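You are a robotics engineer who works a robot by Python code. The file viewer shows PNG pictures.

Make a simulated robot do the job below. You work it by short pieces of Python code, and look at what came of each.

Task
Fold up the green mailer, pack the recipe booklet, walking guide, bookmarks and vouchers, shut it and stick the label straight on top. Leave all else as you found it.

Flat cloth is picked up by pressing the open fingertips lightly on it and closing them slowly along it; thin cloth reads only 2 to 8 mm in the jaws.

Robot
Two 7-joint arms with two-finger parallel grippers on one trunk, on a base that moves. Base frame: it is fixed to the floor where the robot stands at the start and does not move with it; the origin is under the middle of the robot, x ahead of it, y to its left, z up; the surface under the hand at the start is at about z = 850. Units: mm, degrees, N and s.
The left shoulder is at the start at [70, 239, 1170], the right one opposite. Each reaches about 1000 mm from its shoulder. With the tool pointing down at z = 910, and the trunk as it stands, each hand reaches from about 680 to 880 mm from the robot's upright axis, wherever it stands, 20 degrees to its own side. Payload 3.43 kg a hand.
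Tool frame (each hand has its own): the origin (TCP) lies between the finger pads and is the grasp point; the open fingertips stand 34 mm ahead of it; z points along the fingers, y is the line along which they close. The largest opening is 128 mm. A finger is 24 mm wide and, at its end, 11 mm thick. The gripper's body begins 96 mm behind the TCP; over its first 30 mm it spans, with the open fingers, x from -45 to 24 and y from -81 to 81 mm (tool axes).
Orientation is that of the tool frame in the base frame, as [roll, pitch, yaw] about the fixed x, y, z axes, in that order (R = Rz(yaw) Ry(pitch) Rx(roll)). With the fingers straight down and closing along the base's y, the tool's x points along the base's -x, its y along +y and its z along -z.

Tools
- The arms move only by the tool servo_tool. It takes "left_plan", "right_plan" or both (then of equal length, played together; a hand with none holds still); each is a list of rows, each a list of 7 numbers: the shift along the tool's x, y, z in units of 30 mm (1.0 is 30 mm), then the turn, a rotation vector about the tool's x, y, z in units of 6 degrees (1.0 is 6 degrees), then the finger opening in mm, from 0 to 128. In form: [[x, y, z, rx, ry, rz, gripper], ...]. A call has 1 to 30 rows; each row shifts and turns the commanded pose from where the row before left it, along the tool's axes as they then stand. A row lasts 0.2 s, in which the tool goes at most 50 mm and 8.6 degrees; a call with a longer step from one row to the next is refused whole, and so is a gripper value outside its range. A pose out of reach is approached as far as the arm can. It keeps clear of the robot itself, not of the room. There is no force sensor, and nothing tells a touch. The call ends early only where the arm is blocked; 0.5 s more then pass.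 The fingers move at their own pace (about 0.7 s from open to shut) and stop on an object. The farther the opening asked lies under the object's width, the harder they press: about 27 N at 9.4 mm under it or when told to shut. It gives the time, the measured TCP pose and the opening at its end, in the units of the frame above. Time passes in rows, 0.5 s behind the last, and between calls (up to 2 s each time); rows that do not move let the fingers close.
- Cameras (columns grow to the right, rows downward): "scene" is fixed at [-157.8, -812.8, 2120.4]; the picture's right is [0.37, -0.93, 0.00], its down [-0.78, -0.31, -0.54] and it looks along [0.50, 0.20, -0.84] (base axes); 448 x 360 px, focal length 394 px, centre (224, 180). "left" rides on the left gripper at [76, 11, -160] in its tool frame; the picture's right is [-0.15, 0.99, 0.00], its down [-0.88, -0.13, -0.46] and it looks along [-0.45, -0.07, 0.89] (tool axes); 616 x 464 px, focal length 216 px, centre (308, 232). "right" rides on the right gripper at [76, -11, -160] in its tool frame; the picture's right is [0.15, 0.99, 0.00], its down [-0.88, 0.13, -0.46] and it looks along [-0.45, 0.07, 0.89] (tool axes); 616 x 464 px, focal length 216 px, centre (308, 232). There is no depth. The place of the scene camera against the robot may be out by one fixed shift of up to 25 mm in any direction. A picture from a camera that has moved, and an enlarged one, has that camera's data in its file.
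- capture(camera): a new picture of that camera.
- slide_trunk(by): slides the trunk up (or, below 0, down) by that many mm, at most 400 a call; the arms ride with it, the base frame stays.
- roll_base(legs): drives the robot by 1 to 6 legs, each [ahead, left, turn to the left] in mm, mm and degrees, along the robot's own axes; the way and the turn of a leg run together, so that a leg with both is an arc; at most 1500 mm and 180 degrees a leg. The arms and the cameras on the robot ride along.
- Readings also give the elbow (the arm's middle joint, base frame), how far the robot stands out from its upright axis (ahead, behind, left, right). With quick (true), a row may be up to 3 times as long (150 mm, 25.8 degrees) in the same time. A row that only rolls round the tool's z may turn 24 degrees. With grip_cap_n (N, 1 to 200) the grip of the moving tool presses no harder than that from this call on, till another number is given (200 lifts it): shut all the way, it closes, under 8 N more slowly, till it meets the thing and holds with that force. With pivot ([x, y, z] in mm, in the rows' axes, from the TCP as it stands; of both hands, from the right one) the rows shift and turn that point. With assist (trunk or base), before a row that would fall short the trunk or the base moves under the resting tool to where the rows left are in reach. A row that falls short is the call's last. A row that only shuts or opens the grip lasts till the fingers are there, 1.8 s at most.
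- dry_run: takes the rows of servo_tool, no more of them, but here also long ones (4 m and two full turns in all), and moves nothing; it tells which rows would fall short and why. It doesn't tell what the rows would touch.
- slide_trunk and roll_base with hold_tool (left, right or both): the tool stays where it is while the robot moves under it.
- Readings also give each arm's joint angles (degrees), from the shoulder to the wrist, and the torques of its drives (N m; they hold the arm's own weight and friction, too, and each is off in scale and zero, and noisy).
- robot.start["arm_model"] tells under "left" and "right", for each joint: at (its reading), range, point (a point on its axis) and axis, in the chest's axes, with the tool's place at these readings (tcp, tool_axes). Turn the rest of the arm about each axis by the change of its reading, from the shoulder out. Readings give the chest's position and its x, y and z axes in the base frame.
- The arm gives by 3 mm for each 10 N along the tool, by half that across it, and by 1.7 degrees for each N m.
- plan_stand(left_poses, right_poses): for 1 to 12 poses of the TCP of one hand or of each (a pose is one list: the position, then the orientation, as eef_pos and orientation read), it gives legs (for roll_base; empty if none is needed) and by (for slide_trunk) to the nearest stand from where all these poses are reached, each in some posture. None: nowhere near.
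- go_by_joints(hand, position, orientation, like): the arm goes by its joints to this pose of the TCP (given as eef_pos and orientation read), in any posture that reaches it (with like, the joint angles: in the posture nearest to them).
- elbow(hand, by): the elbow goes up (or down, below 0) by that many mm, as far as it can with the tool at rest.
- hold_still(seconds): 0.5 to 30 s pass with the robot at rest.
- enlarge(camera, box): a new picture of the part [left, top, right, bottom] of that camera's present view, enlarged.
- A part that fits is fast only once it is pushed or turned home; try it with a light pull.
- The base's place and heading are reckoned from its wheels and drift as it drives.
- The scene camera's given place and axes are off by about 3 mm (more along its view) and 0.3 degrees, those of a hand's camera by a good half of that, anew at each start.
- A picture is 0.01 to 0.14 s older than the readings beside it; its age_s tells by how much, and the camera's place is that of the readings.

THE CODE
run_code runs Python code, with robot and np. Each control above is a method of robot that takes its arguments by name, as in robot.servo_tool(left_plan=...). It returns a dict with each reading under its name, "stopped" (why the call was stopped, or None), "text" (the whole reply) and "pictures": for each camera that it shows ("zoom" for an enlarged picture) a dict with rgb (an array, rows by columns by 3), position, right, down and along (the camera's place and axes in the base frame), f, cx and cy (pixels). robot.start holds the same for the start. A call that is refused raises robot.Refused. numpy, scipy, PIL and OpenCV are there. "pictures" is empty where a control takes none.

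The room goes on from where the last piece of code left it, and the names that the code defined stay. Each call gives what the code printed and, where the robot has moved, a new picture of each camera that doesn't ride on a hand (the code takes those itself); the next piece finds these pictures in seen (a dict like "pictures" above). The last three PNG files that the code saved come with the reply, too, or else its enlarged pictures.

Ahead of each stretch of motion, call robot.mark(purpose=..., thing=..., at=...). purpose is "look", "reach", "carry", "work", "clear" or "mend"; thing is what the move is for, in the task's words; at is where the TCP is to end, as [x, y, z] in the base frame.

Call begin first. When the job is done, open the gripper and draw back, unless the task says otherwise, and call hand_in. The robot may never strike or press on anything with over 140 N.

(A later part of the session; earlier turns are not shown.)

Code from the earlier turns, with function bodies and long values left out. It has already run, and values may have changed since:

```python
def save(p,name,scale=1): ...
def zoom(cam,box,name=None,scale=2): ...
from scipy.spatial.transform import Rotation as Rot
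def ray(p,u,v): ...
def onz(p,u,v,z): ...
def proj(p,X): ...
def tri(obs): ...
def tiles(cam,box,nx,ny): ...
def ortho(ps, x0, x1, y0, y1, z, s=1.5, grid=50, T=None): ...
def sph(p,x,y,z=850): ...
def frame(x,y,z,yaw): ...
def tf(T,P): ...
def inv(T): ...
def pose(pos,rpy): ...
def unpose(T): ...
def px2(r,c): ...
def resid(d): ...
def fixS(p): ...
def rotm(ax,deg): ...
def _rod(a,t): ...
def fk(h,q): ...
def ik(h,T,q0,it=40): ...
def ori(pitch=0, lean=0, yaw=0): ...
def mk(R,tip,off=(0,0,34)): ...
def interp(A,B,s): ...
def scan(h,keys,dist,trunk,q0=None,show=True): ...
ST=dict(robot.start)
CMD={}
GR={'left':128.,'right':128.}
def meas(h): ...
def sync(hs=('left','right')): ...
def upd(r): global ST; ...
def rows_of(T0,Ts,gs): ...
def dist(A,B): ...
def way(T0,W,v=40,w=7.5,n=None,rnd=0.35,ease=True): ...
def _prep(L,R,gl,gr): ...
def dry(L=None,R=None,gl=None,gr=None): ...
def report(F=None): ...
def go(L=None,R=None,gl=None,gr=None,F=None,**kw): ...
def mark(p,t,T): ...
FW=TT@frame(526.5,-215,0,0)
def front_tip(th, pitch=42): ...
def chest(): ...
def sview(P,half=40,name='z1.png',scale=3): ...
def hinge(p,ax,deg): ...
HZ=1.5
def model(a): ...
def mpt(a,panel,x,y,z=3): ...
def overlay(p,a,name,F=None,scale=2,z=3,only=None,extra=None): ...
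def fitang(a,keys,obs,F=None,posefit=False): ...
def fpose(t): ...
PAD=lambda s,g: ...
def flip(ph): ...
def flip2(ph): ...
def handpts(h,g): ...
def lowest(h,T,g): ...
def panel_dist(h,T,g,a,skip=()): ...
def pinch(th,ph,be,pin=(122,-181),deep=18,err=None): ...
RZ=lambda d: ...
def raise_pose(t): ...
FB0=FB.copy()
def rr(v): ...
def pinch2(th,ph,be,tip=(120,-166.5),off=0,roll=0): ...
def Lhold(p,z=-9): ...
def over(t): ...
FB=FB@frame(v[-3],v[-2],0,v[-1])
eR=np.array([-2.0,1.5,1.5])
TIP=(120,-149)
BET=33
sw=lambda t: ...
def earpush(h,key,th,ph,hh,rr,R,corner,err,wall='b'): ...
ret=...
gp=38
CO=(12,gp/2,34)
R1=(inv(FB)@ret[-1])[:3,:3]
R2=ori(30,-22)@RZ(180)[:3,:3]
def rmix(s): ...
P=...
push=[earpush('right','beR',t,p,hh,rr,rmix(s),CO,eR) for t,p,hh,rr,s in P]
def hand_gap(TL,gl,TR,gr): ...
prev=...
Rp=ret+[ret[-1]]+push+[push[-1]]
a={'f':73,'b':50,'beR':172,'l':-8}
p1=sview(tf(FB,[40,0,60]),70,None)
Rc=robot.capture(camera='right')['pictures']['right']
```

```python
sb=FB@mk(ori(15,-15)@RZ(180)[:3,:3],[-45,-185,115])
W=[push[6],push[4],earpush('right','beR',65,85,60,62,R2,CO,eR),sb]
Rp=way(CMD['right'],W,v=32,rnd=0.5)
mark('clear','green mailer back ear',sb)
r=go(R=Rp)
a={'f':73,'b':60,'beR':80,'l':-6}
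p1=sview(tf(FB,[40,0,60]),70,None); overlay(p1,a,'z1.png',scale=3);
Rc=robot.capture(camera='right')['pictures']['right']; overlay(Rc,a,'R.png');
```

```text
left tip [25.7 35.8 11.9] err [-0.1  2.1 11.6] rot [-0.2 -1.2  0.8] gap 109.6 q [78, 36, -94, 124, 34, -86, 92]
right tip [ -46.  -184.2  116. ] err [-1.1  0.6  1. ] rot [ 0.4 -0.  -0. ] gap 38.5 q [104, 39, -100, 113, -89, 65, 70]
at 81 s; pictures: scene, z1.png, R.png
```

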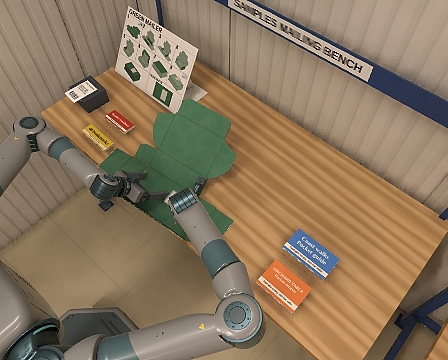

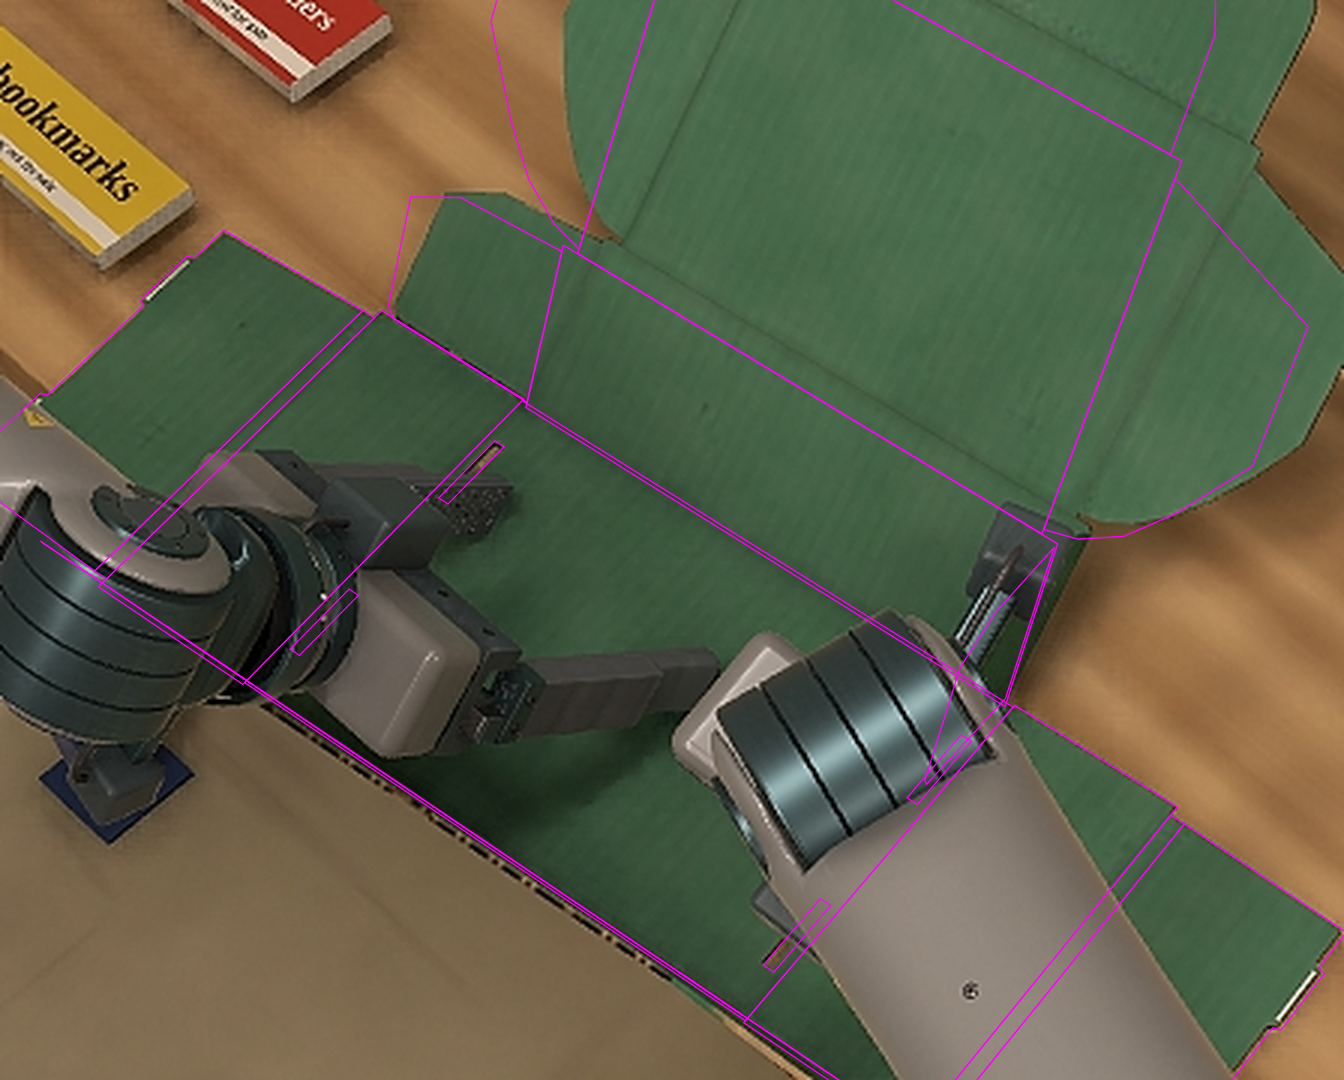

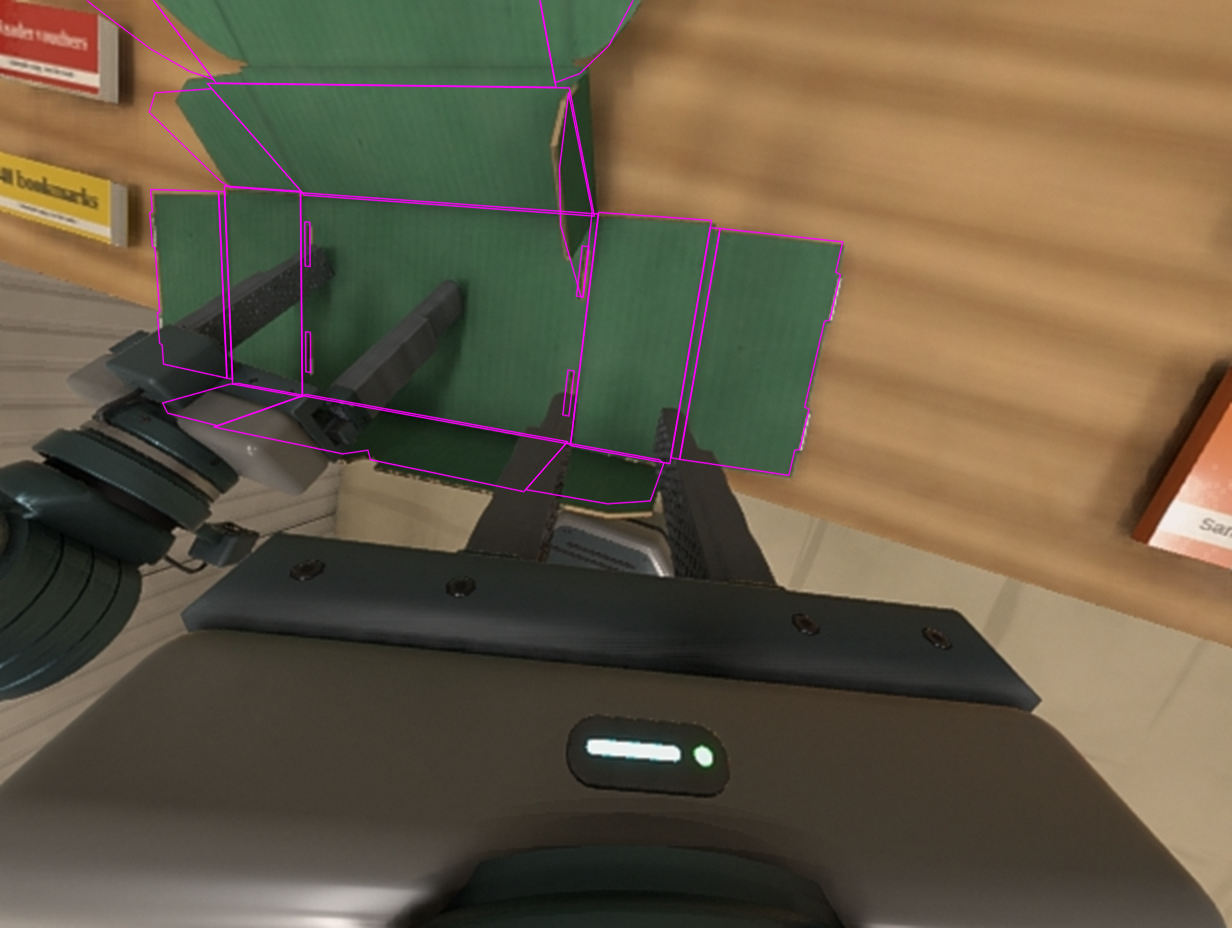

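```python
fitang({'b':44,'l':-5,'beR':85},['b','l','beR'],[(p1,3,446,193,'beL',141.5,200,3),(p1,3,1259,150,'l',320,-115.5,3),(p1,3,1091,531,'b',160,-123,3),(p1,3,1303,445,'dR',229,-184.5,3),(Rc,2,556,142,'beR',154,-176,1.5),(Rc,2,558,190,'beR',141.5,-200,1.5),(Rc,2,569,257,'beR',89,-200,1.5),(Rc,2,590,72,'b',160,-123,3)])
def fear(side,ph,th,err,hh=28,gap=None):
    "jaws close across the front wall; the rear finger sweeps the front ear in"
    s=1 if side=='L' else -1; t=np.radians(ph); e=np.array([np.sin(t),-np.cos(t)]); o=np.array([-np.cos(t),-np.sin(t)])
    r=58 if ph<=90 else np.interp(ph,[90,180],[47,56]); c=np.array([0,-123])+r*e+1.5*o
    up=c[0]-11 if ph<=90 else c[0]; wc=c[1]-12
    g=gap if gap is not None else (64 if ph<=95 else max(up+np.interp(ph,[95,150,178],[16,8,1.5]),0))
    Tf=model({'f':th})['f'][0]; tip=tf(Tf,[-82-hh,-s*wc,1.5+up-g/2])
    return FB@mk(ori(90-th,0,-90*s),tip-err),g
phs=[-14,-2,15,32,50,68,86,104,122,140,156,168,176]
FE=[fear('R',p,73,eR) for p in phs]
top=FE[0][0]@frame(0,0,-72,0)
app=way(CMD['right'],[top,FE[0][0]],v=35,w=8,rnd=0.35)
Lv=FB0@mk(ori(0),[13.7,48.2,-7],(12,0,34)); Lv[:3,3]+=FB[:3,:3]@[0,4,0]
Lp=way(CMD['left'],[Lv],w=8)
A={'f':73,'b':44,'beR':85,'feR':-4}
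for i,T in enumerate(app): print(panel_dist('right',T,64,A),hand_gap(Lp[min(i,len(Lp)-1)],110,T,64),end='|')
print()
for (T,g),p in zip(FE,phs): print(p,round(g),panel_dist('right',T,g,dict(A,feR=p)),hand_gap(Lv,110,T,g))
r=dry(R=app+[T for T,g in FE[1:]],L=Lp,gr=64)
```

```text
fit {'b': 47.9, 'l': -12.4, 'beR': 84.1} res mm [-6.2 -0.7  0.5  0.8 -4.3  0.7 -2.2  2.1  1.6 -7.7 -2.3 -5.7  0.9 10.1
 -6.6 -0.5]
{} 116|{} 117|{} 118|{} 121|{} 128|{} 138|{} 148|{} 155|{} 164|{} 173|{} 183|{} 183|{'fing-feR': 10} 176|{'fing-feR': 4} 173|
-14 64 {'fing-feR': 0} 173
-2 64 {'fing-feR': 0} 167
15 64 {'fing-feR': 0} 157
32 64 {'fing-feR': 1} 144
50 64 {'fing-feR': 2} 128
68 64 {'fing-feR': 2} 110
86 64 {'fing-feR': 3} 92
104 62 {'fing-feR': 3} 77
122 55 {'fing-f': 11, 'fing-feR': 4} 65
140 44 {'fing-f': 8, 'fing-feR': 4} 57
156 30 {'fing-f': 5, 'fing-feR': 3} 54
168 17 {'fing-f': 2, 'fing-feR': 3} 55
176 7 {'fing-f': 0, 'fing-feR': 3} 57
DRY 26 every row is in reach
at 81 s; pictures: scene
```

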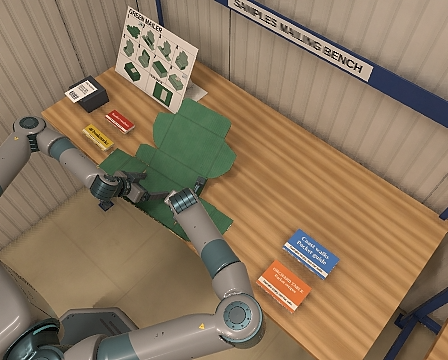

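```python
phs=[-26,-12,2,17,33,50,68,86,104,122,140,156,168,176]
FE=[fear('R',p,72,eR) for p in phs]
top=FE[0][0]@frame(0,0,-75,0)
app=way(CMD['right'],[top,FE[0][0]],v=35,w=8,rnd=0.3)
Rp=app+[T for T,g in FE[1:]]+[FE[-1][0]]*2
gs=[64]*len(app)+[g for T,g in FE[:-1]]+[7,3]
mark('work','green mailer front ear',Rp[-1])
r=go(R=Rp,gr=gs,L=Lp)
a={'f':72,'b':44,'beR':85,'feR':176,'l':-6}
p1=sview(tf(FB,[0,0,60]),70,None); overlay(p1,a,'z1.png',scale=3);
Rc=robot.capture(camera='right')['pictures']['right']; overlay(Rc,a,'R.png');
Lc=robot.capture(camera='left')['pictures']['left']; overlay(Lc,a,'L.png');
```

```text
left tip [27.9 34.1  2.6] err [-0.4  1.1  9.6] rot [-0.  -0.1  0. ] gap 109.6 q [84, 28, -87, 90, 85, -90, 61]
right tip [-170.5 -190.9   57.6] err [ -83.5 -110.2   30.4] rot [ 0.3 -0.2  1.7] gap 64.3 q [66, 31, -60, 138, -113, 115, 173]
at 84 s; pictures: scene, z1.png, R.png, L.png
```

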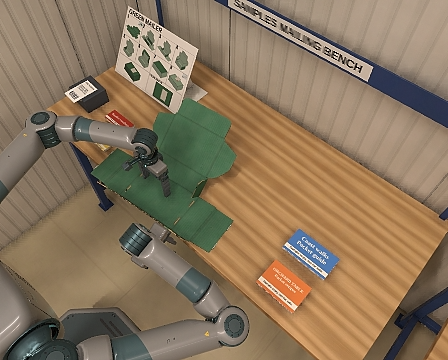

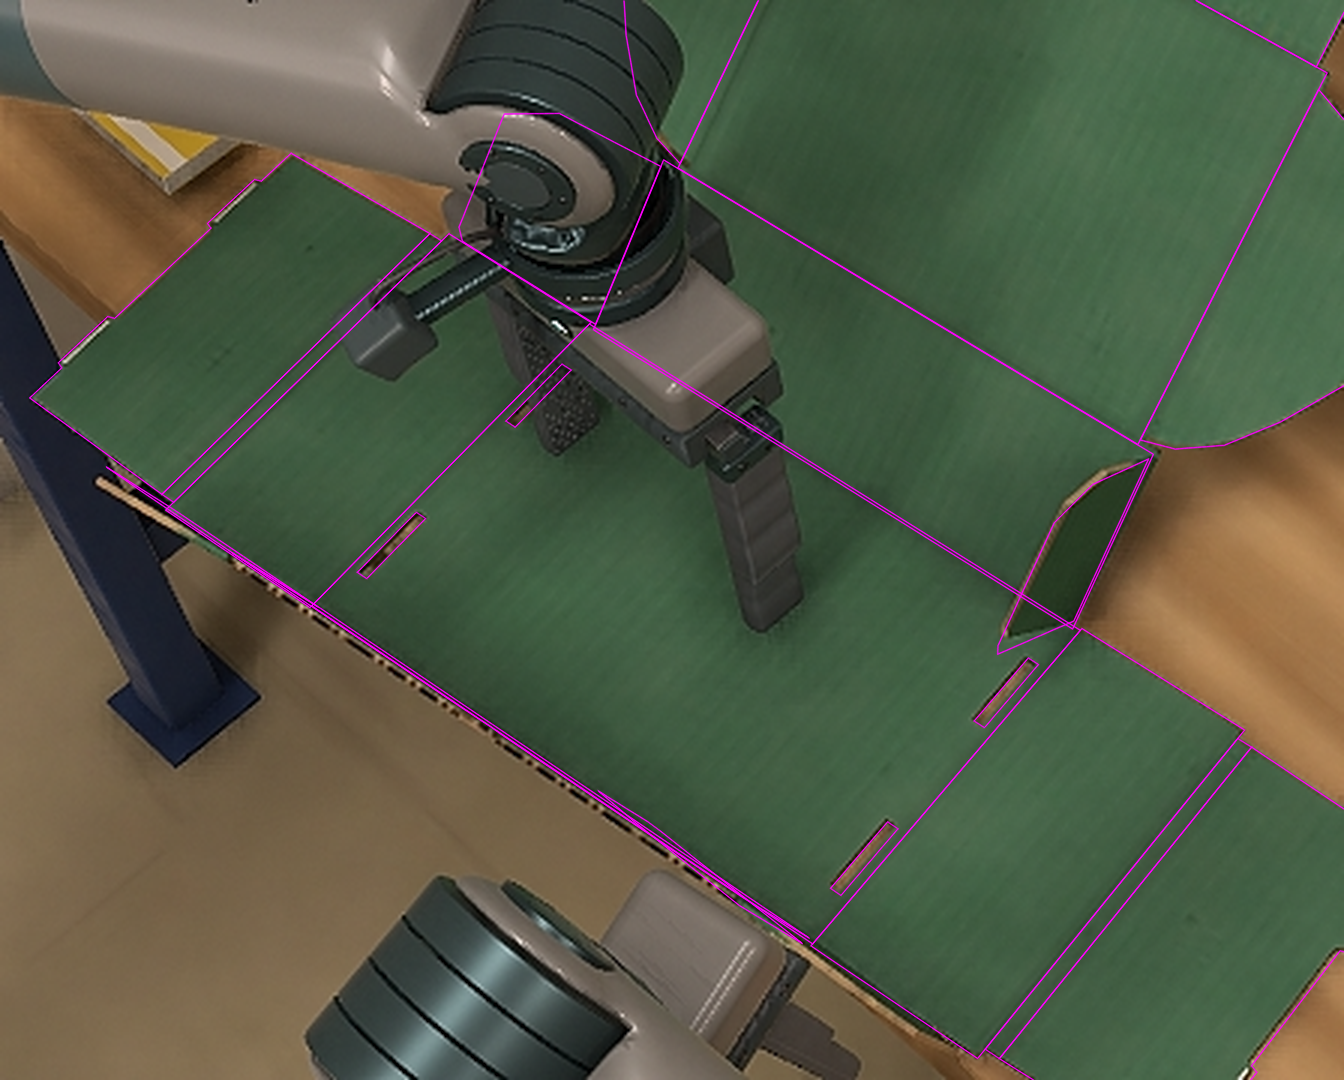

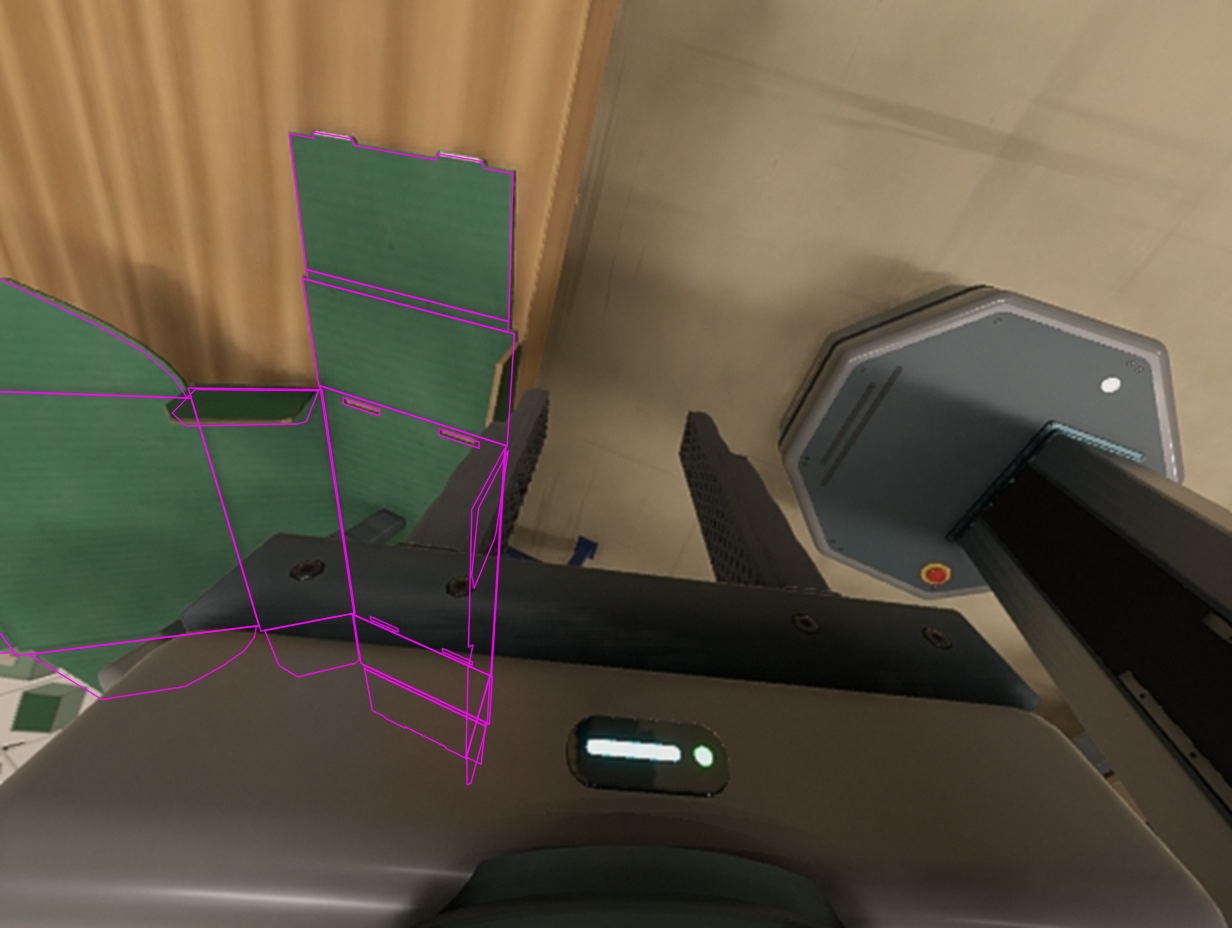

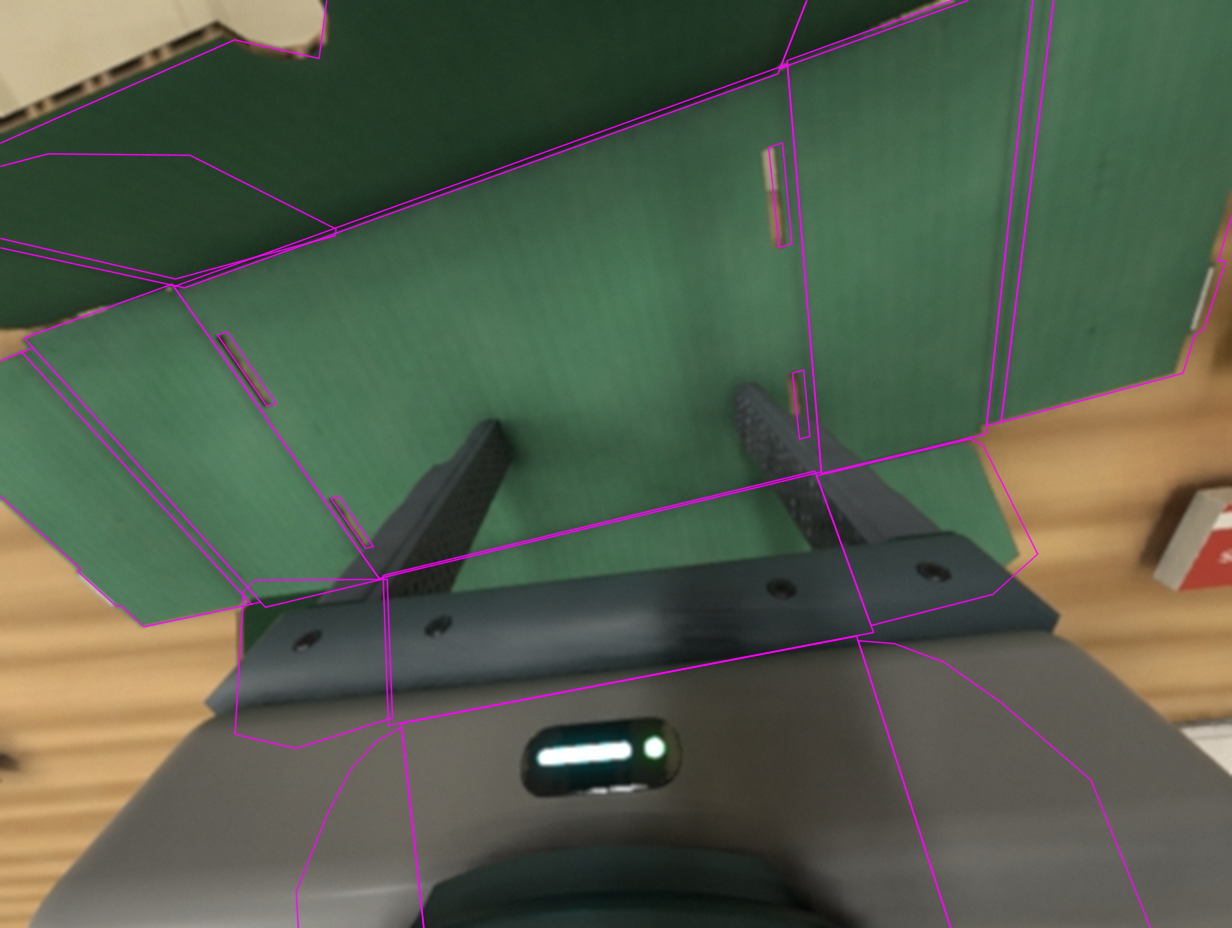

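```python
print(r['text']); print([k for k in r])
sync(('right',)); GR['right']=64
go_on=way(CMD['right'],[FE[1][0]],v=25)+[T for T,g in FE[2:]]
dry(R=go_on)
```

```text
t: 84.2
left_eef_pos: [490.1, -270.7, 886.8]
left_orientation: [-180.0, 0.1, 158.9]
left_finger_gap: 109.6
left_joint angles: [84.4, 28.1, -87.2, 89.6, 85.0, -90.0, 61.1]
left_joint torques: [12.82, 0.19, 5.04, -0.6, -0.96, 0.69, -0.47]
left_elbow: [407.3, 62.9, 1127.0]
right_eef_pos: [234.9, -442.1, 940.1]
right_orientation: [-161.8, 0.3, -101.6]
right_finger_gap: 64.3
right_joint angles: [65.5, 30.6, -60.5, 137.7, -113.2, 115.1, 172.9]
right_joint torques: [14.65, 0.54, 10.39, 3.14, -0.55, -0.15, -0.06]
right_elbow: [75.2, -719.9, 1021.6]
right hand out of reach, approached as far as the arm can: row 12 (row 12: joint 6, 7 at its end (1 is at the shoulder); short by 7.0 mm and 2.0 degrees)
left joints allow a turn about the tool's z of: [230.0, -110.0]
right joints allow a turn about the tool's z of: [0.0, -360.0]
trunk travel left (down, up): [-644.0, 296.0]
robot x, y, heading: [-166.2, -160.4, -20.8]
stands out: [707.0, 299.0, 485.0, 514.0]
chest position: [-165.7, -164.4, 1164.0]
chest axes: [[0.9353, -0.3539, -0.0022], [0.3539, 0.9353, 0.0003], [0.002, -0.0011, 1.0]]
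['stopped', 'text', 't', 'left_eef_pos', 'left_orientation', 'left_finger_gap', 'left_joint angles', 'left_joint torques', 'left_elbow', 'right_eef_pos', 'right_orientation', 'right_finger_gap', 'right_joint angles', 'right_joint torques', 'right_elbow', 'right hand out of reach, approached as far as the arm can', "left joints allow a turn about the tool's z of", "right joints allow a turn about the tool's z of", 'trunk travel left (down, up)', 'robot x, y, heading', 'stands out', 'chest position', 'chest axes', 'pictures']
DRY 16 every row is in reach
at 84 s; pictures: scene
```

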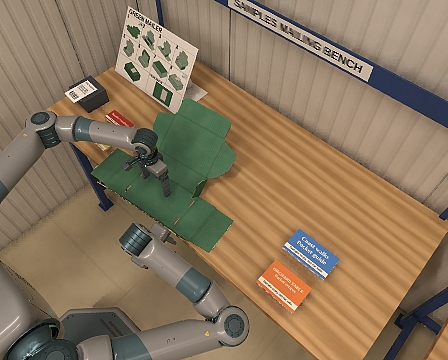

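```python
def go(L=None,R=None,gl=None,gr=None,F=None,**kw):
    P,G,n=_prep(L,R,gl,gr)
    k=int(np.ceil(n/30));m=int(np.ceil(n/k)); global OK; OK=True
    std=set(robot.start)|{'pictures'}
    for a in range(0,n,m):
        r=upd(robot.servo_tool(**{h+'_plan':rows_of(CMD[h],P[h][a:a+m],G[h][a:a+m]) for h in P},**kw))
        for h in P: CMD[h]=P[h][a:a+m][-1];GR[h]=G[h][a:a+m][-1]
        ex=[l for l in r['text'].split('\n') if l.split(':')[0] not in std and 'joints allow' not in l and l.strip()]
        if ex: print('MSG',ex)
        if r['stopped'] or any('out of reach' in l for l in ex): print('STOPPED',r['stopped'],'chunk from row',a); OK=False; break
    report(F if F is not None else globals().get('FB')); return r
r=go(R=way(CMD['right'],[FE[1][0]],v=25))
e=FB[:3,:3].T@(meas('right')[:3,3]-CMD['right'][:3,3])
if OK and np.linalg.norm(e)<5 and dist(meas('right'),CMD['right'])[1]<1:
    Rp=[T for T,g in FE[2:]]+[FE[-1][0]]*2; gs=[g for T,g in FE[1:-1]]+[7,3]
    r=go(R=Rp,gr=gs)
    a={'f':72,'b':44,'beR':82,'feR':176,'l':-6}
    p1=sview(tf(FB,[0,0,60]),70,None); overlay(p1,a,'z1.png',scale=3);
    Rc=robot.capture(camera='right')['pictures']['right']; overlay(Rc,a,'R.png');
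    Lc=robot.capture(camera='left')['pictures']['left']; overlay(Lc,a,'L.png');
```

```text
left tip [28.  34.1  2.6] err [-0.4  1.1  9.6] rot [-0.  -0.2  0. ] gap 109.6 q [84, 28, -87, 90, 85, -90, 61]
right tip [-142.3 -192.3   11.5] err [0.2 0.9 2.3] rot [-0.4  0.  -0.2] gap 64.3 q [64, 32, -68, 132, -121, 108, 170]
left tip [28.1 34.2  2.6] err [-0.2  1.1  9.6] rot [-0.  -0.1  0. ] gap 109.6 q [84, 28, -87, 90, 85, -90, 61]
right tip [-86.2 -78.2  27.3] err [0.7 3.1 0.1] rot [-0.2 -0.3 -0.2] gap 10.6 q [69, 15, -70, 117, -123, 110, 172]
at 89 s; pictures: scene, z1.png, R.png, L.png
```

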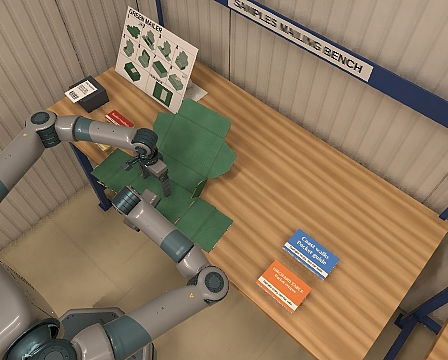

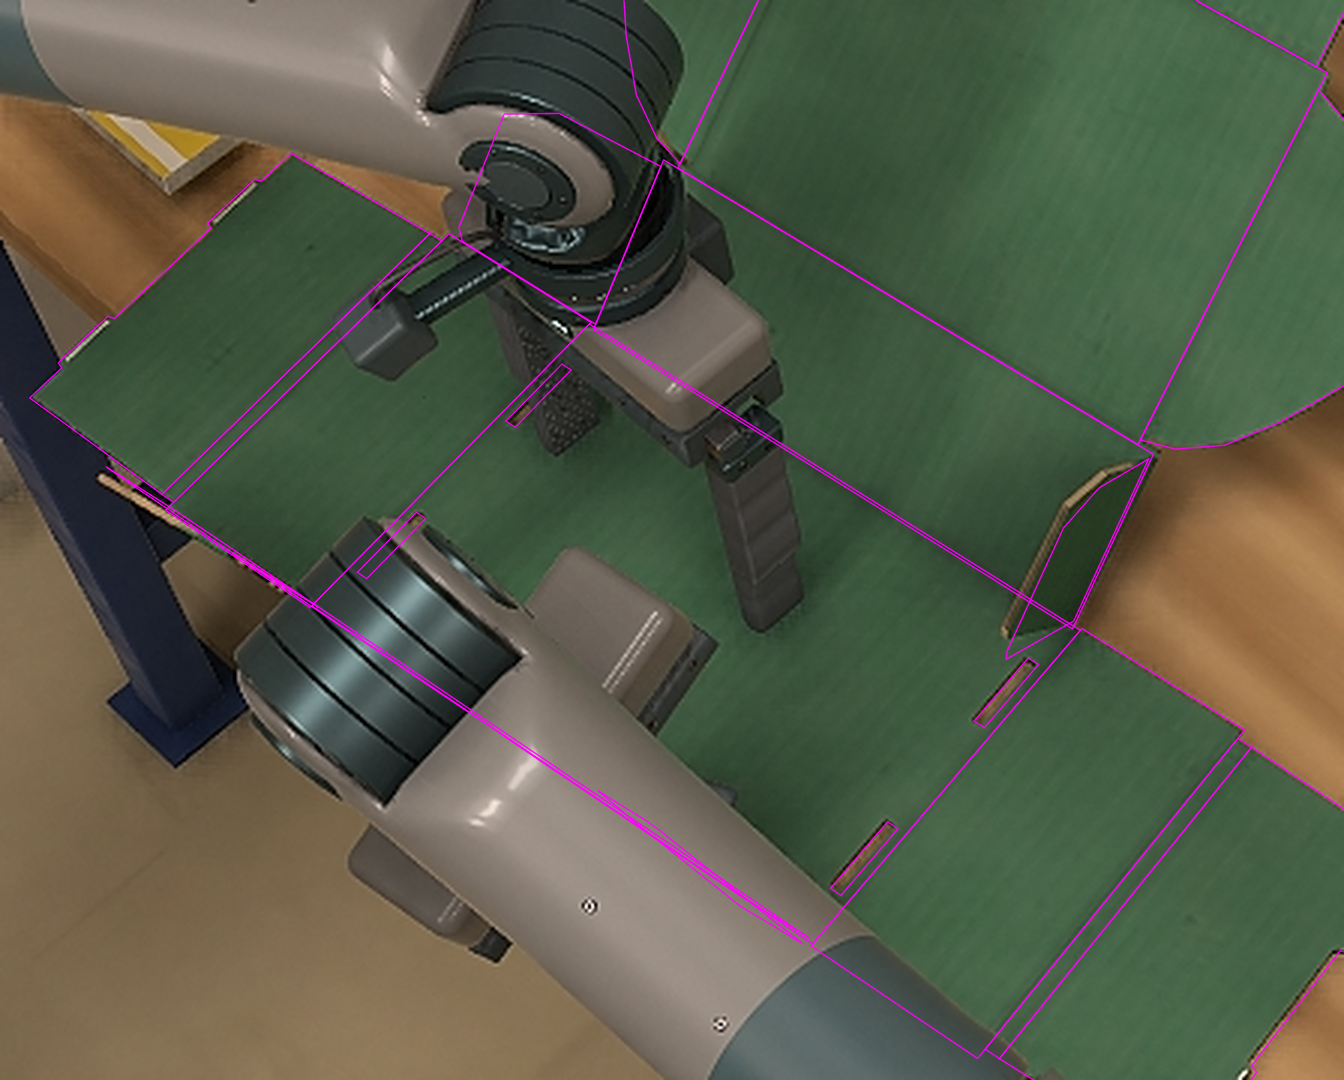

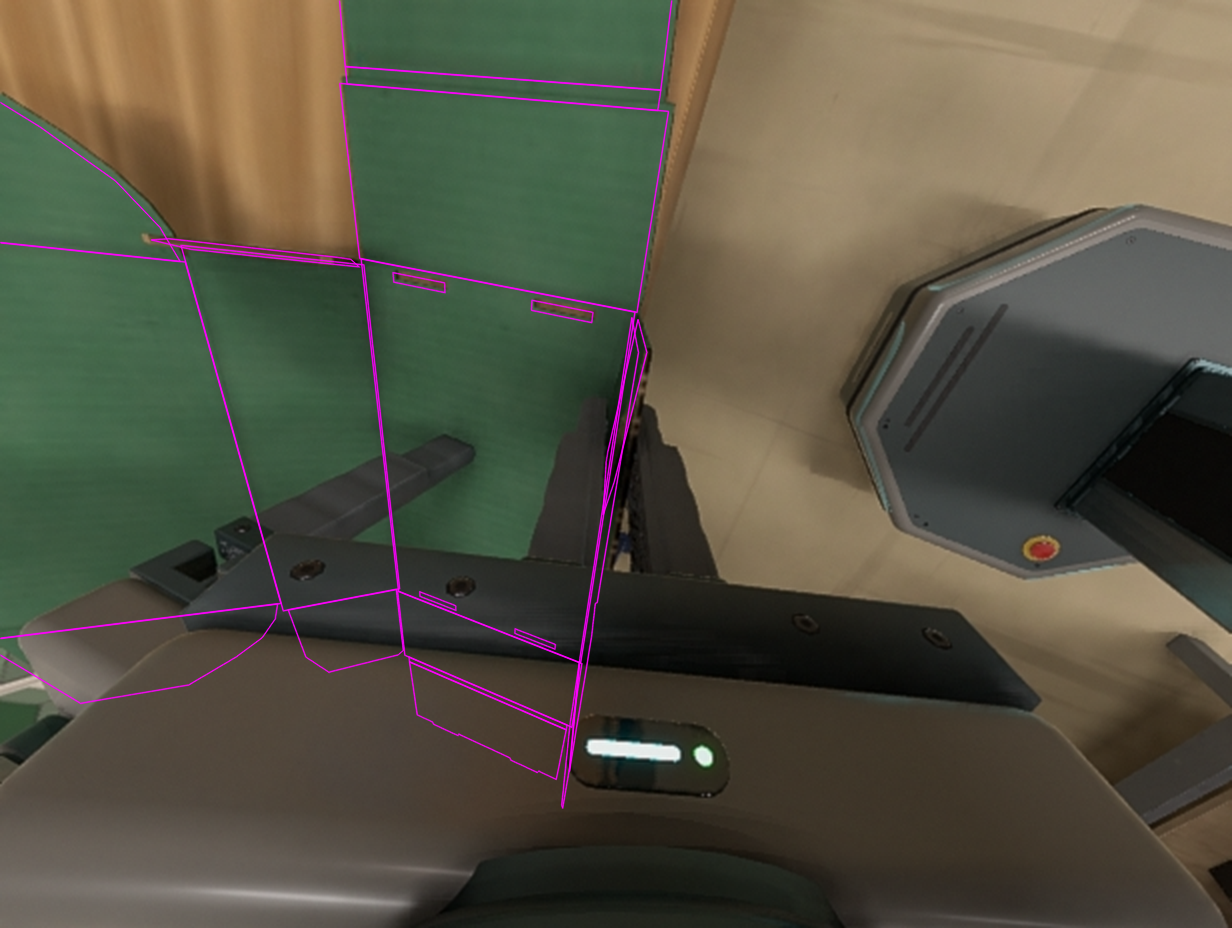

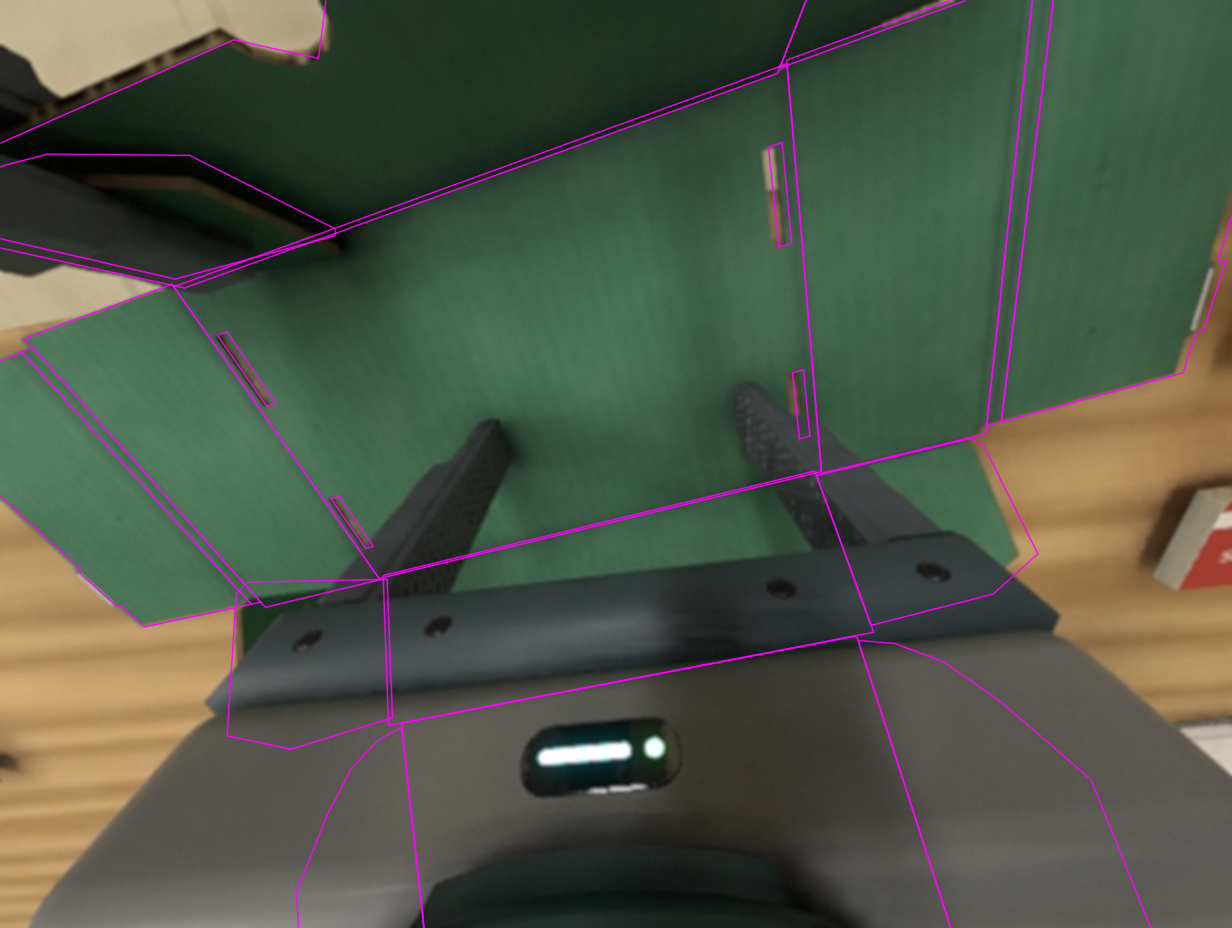

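```python
print(unpose(inv(FW)@FB))
FN=FW@frame(-3,62,0,0)
HR=inv(FB)@CMD['right']
Fs=way(FB,[FN],n=6)
Lup=CMD['left'].copy(); Lup[2,3]+=22
Ln=FN@mk(ori(),[12,52,14]); Lc_=FN@mk(ori(),[12,52,-8])
Lp=way(CMD['left'],[Lup],n=2)+way(Lup,[Ln],n=6)+way(Ln,[Lc_],n=4)
Rp=[CMD['right']]*2+[T@HR for T in Fs]
r=dry(L=Lp,R=Rp)
```

```text
([4.007807385221781, 95.71846459071708, 0.0], [0.0, 0.0, 7.205115371328174])
DRY 12 right hand would fall short: row 6, 7 (row 6: joint 6, 7 at its end (1 is at the shoulder); short by 5.0 mm and 1.0 degrees; another posture of the arm reaches the last pose; with assist the robot looks for a place from which the rows are in reach)
at 89 s; pictures: scene
```

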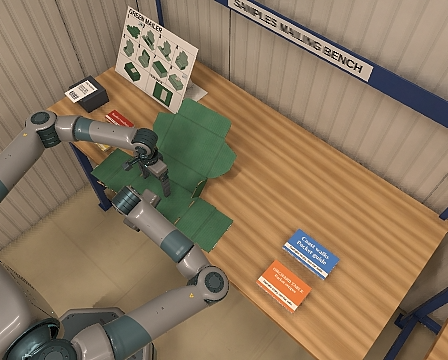

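```python
for dth,yy_ in ((10,62),(16,62),(0,80),(10,75)):
    FN=FW@frame(-3,yy_,0,0); Fs=way(FB,[FN],n=6)
    Rp=[T@hinge((-82,0,HZ),(0,1,0),dth*(i+1)/6)@HR for i,T in enumerate(Fs)]
    print(dth,yy_); dry(R=Rp)
q=np.array(ST['right_joint angles'])
for dth in (0,10):
    qq,e,m,P=ik('right',inv(chest())@FW@frame(-3,62,0,0)@hinge((-82,0,HZ),(0,1,0),dth)@HR,q,80); print(qq.round(),e,P[3].round())
```

```text
10 62
DRY 6 right hand would fall short: row 5 (row 5: joint 6, 7 at its end (1 is at the shoulder); short by 5.0 mm and 2.0 degrees; another posture of the arm reaches the last pose; with assist the robot looks for a place from which the rows are in reach)
16 62
DRY 6 every row is in reach
0 80
DRY 6 right hand would fall short: row 4, 5 (row 4: joint 6, 7 at its end (1 is at the shoulder); short by 5.0 mm and 2.0 degrees; another posture of the arm reaches the last pose; with assist the robot looks for a place from which the rows are in reach)
10 75
DRY 6 right hand would fall short: row 5 (row 5: joint 6, 7 at its end (1 is at the shoulder); short by 4.0 mm and 2.0 degrees; another posture of the arm reaches the last pose; with assist the robot looks for a place from which the rows are in reach)
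[  63.   16.  -64.  121. -126.  115.  172.] 25.492240581521326 [ 447. -325. -177.]
[  71.   18.  -70.  112. -110.  108.  172.] 22.5800164591908 [ 465. -341. -120.]
at 89 s; pictures: scene
```

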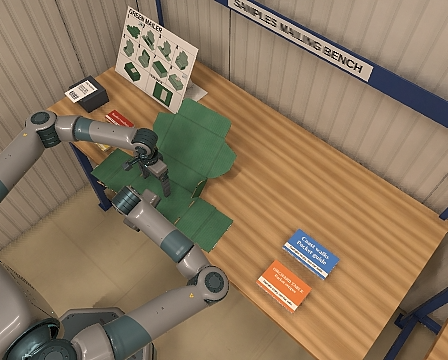

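```python
FN=FW@frame(-3,62,0,0); Fs=way(FB,[FN],n=6)
Rp=[CMD['right']]*2+[T@hinge((-82,0,HZ),(0,1,0),17*min(1,(i+1)/4))@HR for i,T in enumerate(Fs)]
Ln=FN@mk(ori(),[20,56,14]); Lc_=FN@mk(ori(),[20,56,-8])
Lp=way(CMD['left'],[Lup],n=2)+way(Lup,[Ln],n=6)+way(Ln,[Lc_],n=4)
print([hand_gap(a,110,b,10) for a,b in zip(Lp,Rp+[Rp[-1]]*4)])
d=dry(L=Lp,R=Rp)
if 'every row' in d['text']:
    mark('mend','green mailer',Rp[-1])
    FB=FN.copy()
    r=go(L=Lp,R=Rp,gr=0)
    a={'f':88,'b':44,'beR':84,'feR':170,'l':-6}
    p1=sview(tf(FB,[0,0,60]),80,None); overlay(p1,a,'z1.png',scale=3);
    Lc=robot.capture(camera='left')['pictures']['left']; overlay(Lc,a,'L.png');
    Rc=robot.capture(camera='right')['pictures']['right']; overlay(Rc,a,'R.png');
```

```text
[60, 60, 50, 43, 39, 38, 42, 43, 42, 42, 42, 42]
DRY 12 every row is in reach
left tip [18.8 58.4  2.7] err [-1.3  2.4 10.7] rot [-0.  -0.2 -0.1] gap 109.5 q [84, 27, -87, 92, 84, -90, 64]
right tip [-79.7 -77.9  28.8] err [-0.7  3.3  1.3] rot [-0.1 -0.6  0.2] gap 10.5 q [70, 16, -66, 106, -106, 112, 173]
at 92 s; pictures: scene, z1.png, L.png, R.png
```

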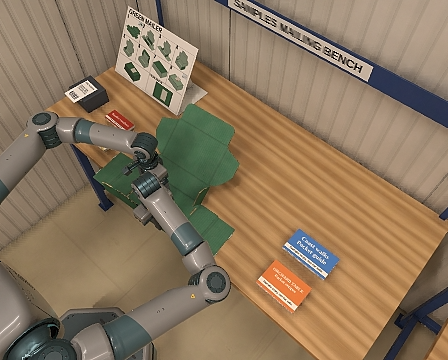

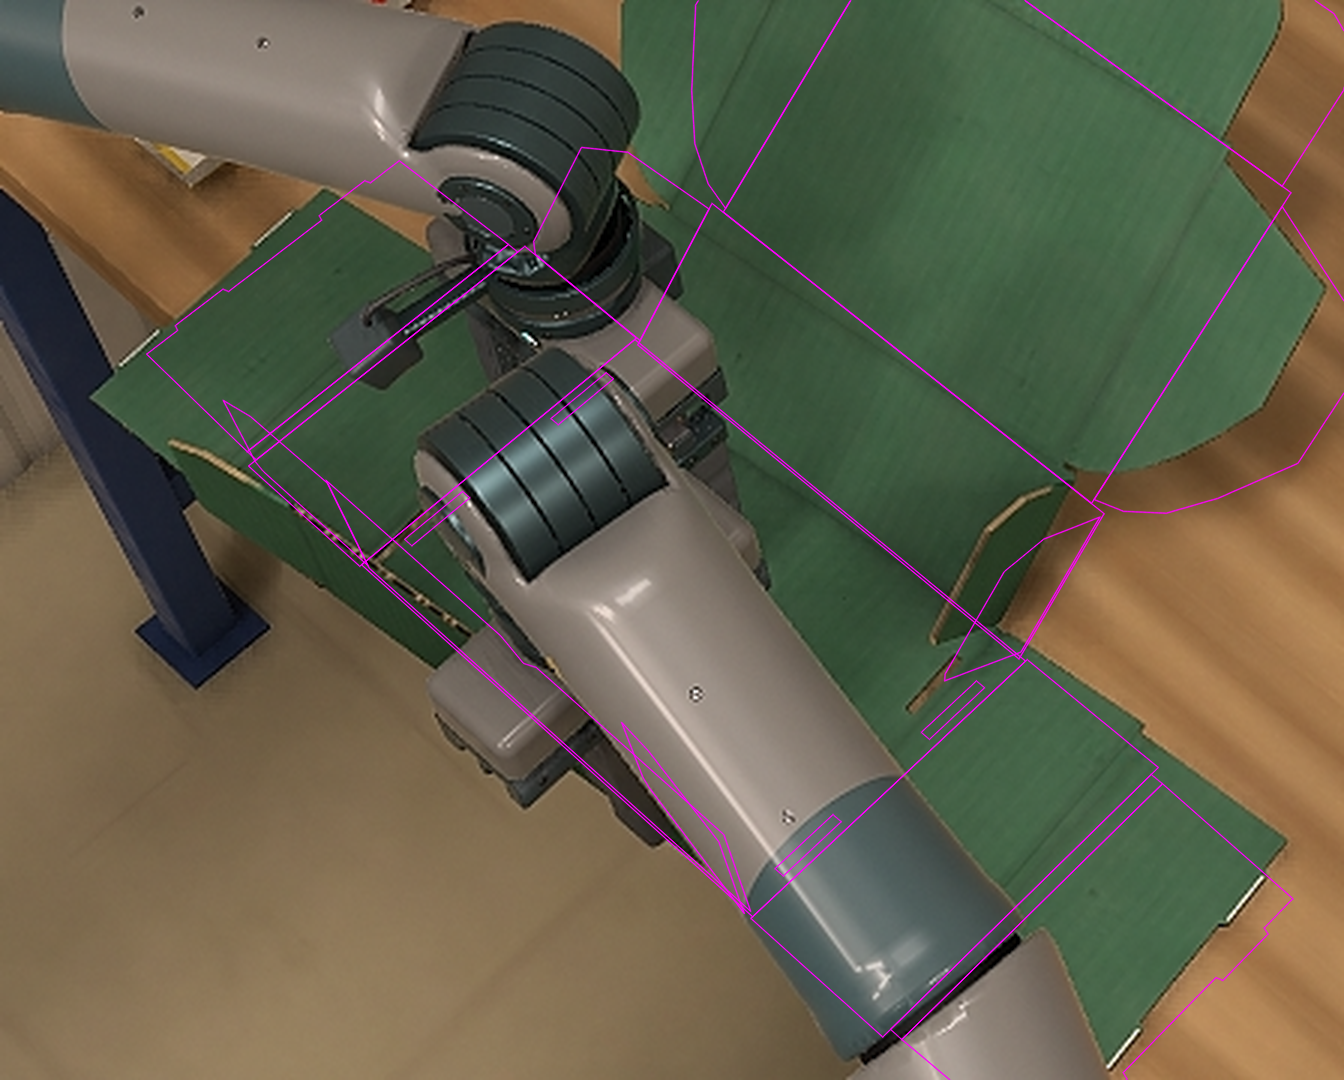

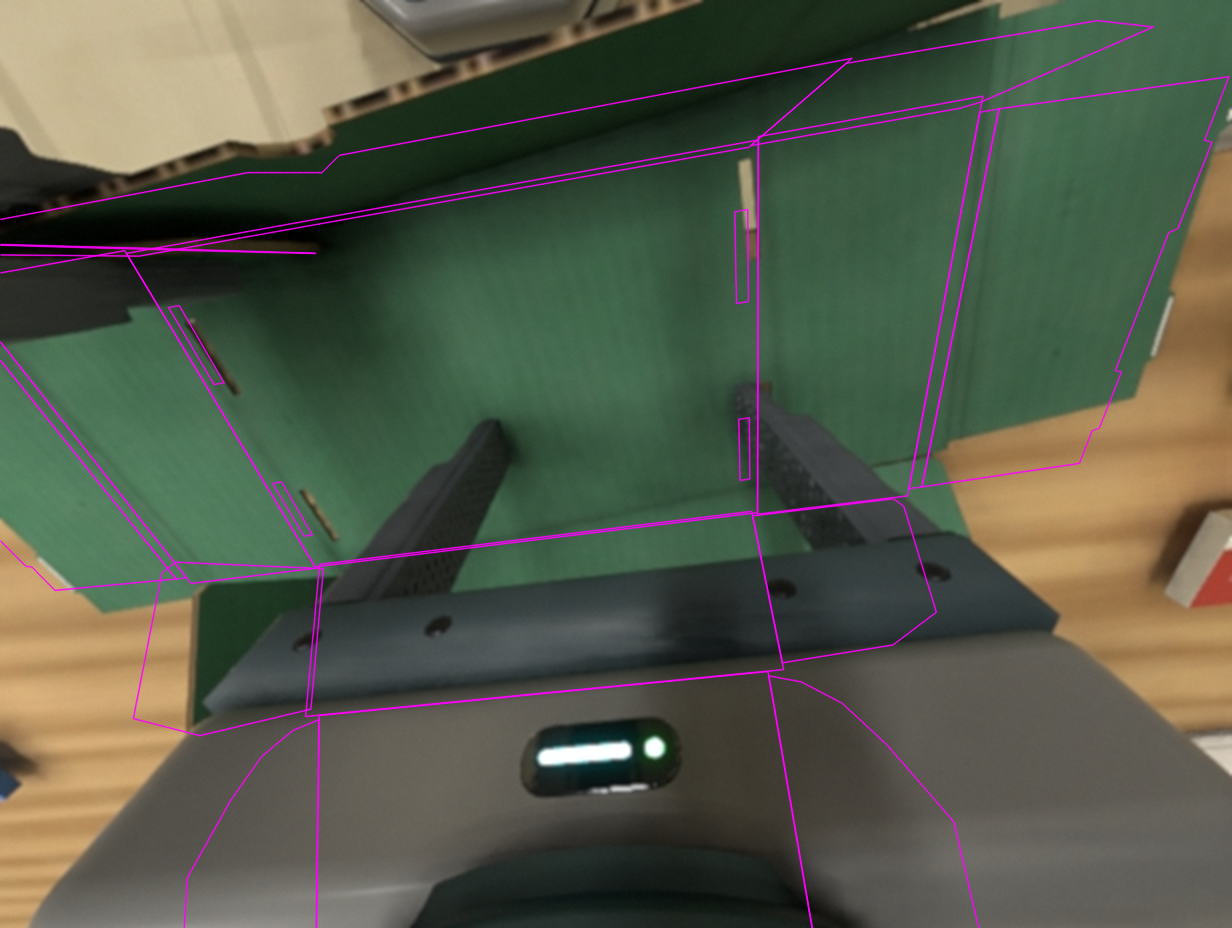

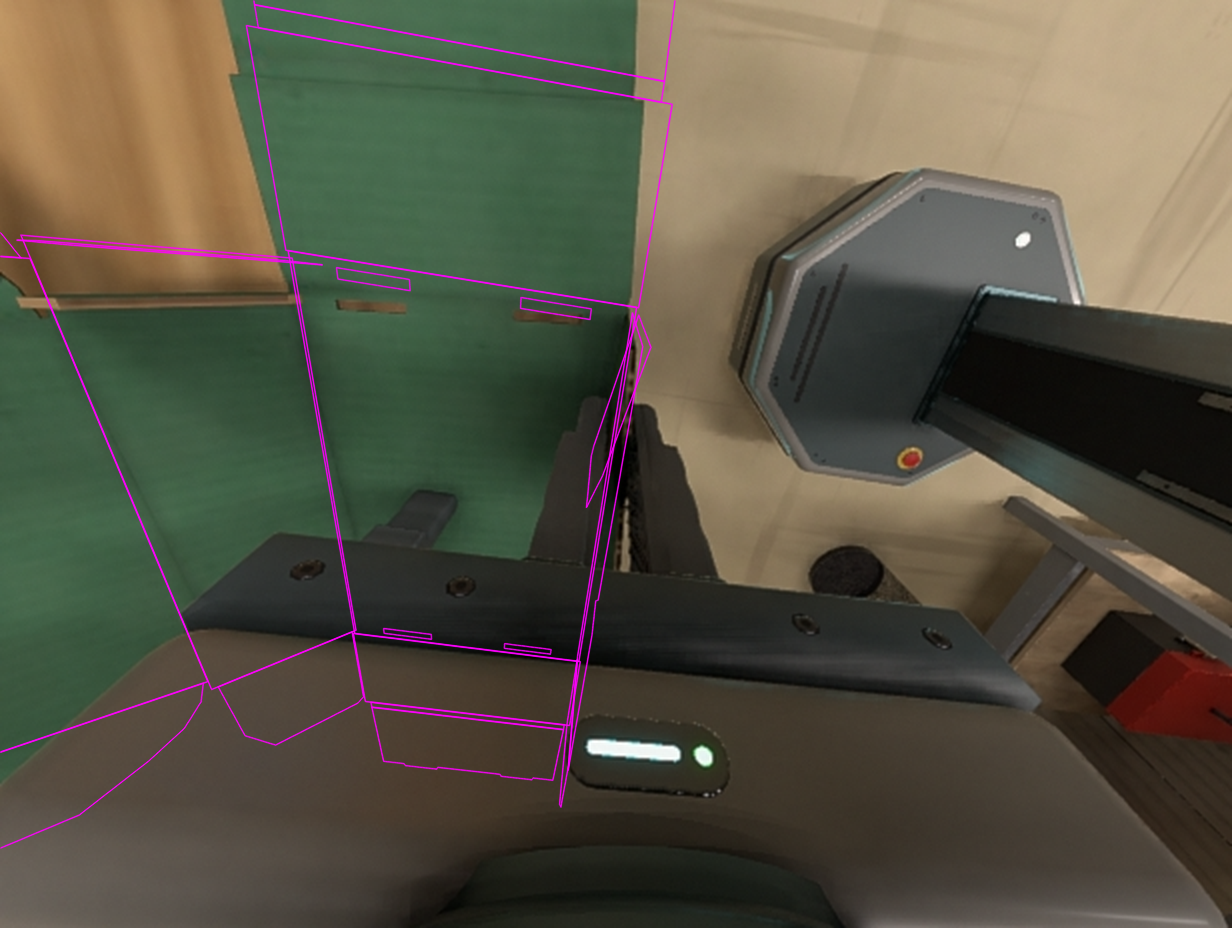

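```python
obs=[(p1,3,1286,841,'iR',76,-287,3),(p1,3,1143,725,'sR',83,-204,3),(p1,3,910,711,'base',26.5,-119.5,3),(p1,3,91,397,'iL',-76,287,3),(p1,3,329,189,'iL',76,287,3),
(Lc,2,745,159,'base',-60.5,119.5,3),(Lc,2,1135,397,'iL',76,287,3),(Lc,2,103,612,'iR',76,-287,3),(Lc,2,302,491,'base',26.5,-119.5,3),(Lc,2,337,540,'base',60.5,-119.5,3),
(Rc,2,231,74,'sR',83,-204,3),(Rc,2,644,100,'sR',-83,-204,3),(Rc,2,337,305,'base',60.5,-119.5,3),(Rc,2,405,309,'base',26.5,-119.5,3),(p1,3,1325,288,'dR',288,-184.5,3),(p1,3,1073,481,'b',160,-123,3)]
v=fitang({'b':44,'l':-6},['b','l'],obs,posefit=True)
FB=FB@frame(v[-3],v[-2],0,v[-1]); print(unpose(inv(FW)@FB)); report(FB)
for y in (-150,-170,-200,150,200): print(y,'overhang',round(-58.5-tf(inv(FW)@FB,[-83,y,0])[0],1))
```

```text
fit {'b': 44.6, 'l': -3.3, 'x': -6.8, 'y': 8.6, 'yaw': 5.2} res mm [ 2.9  1.1  1.9  0.5  1.3  1.2 -0.8 -0.  -1.2 -1.7  1.  -1.3  0.5  0.1
 -0.3 -0.9 -0.1 -2.4 -0.4 -1.2 -1.6  1.2 -1.   1.9 -1.7 -0.3 -0.9 -0.
  0.   1.8 -0.  -0.6]
([-9.776766419082378, 70.6274576485018, 0.0], [0.0, 0.0, 5.213688014918533])
left tip [30.  47.2  2.7] err [-1.1  2.5 10.7] rot [-0.  -0.2 -0.1] gap 109.5 q [84, 27, -87, 92, 84, -90, 64]
right tip [-80.5 -79.5  28.8] err [-0.4  3.4  1.3] rot [-0.2 -0.6  0.2] gap 10.5 q [70, 16, -66, 106, -106, 112, 173]
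-150 overhang 20.3
-170 overhang 18.5
-200 overhang 15.8
150 overhang 47.6
200 overhang 52.1
at 92 s; pictures: none, as the robot has not moved
```

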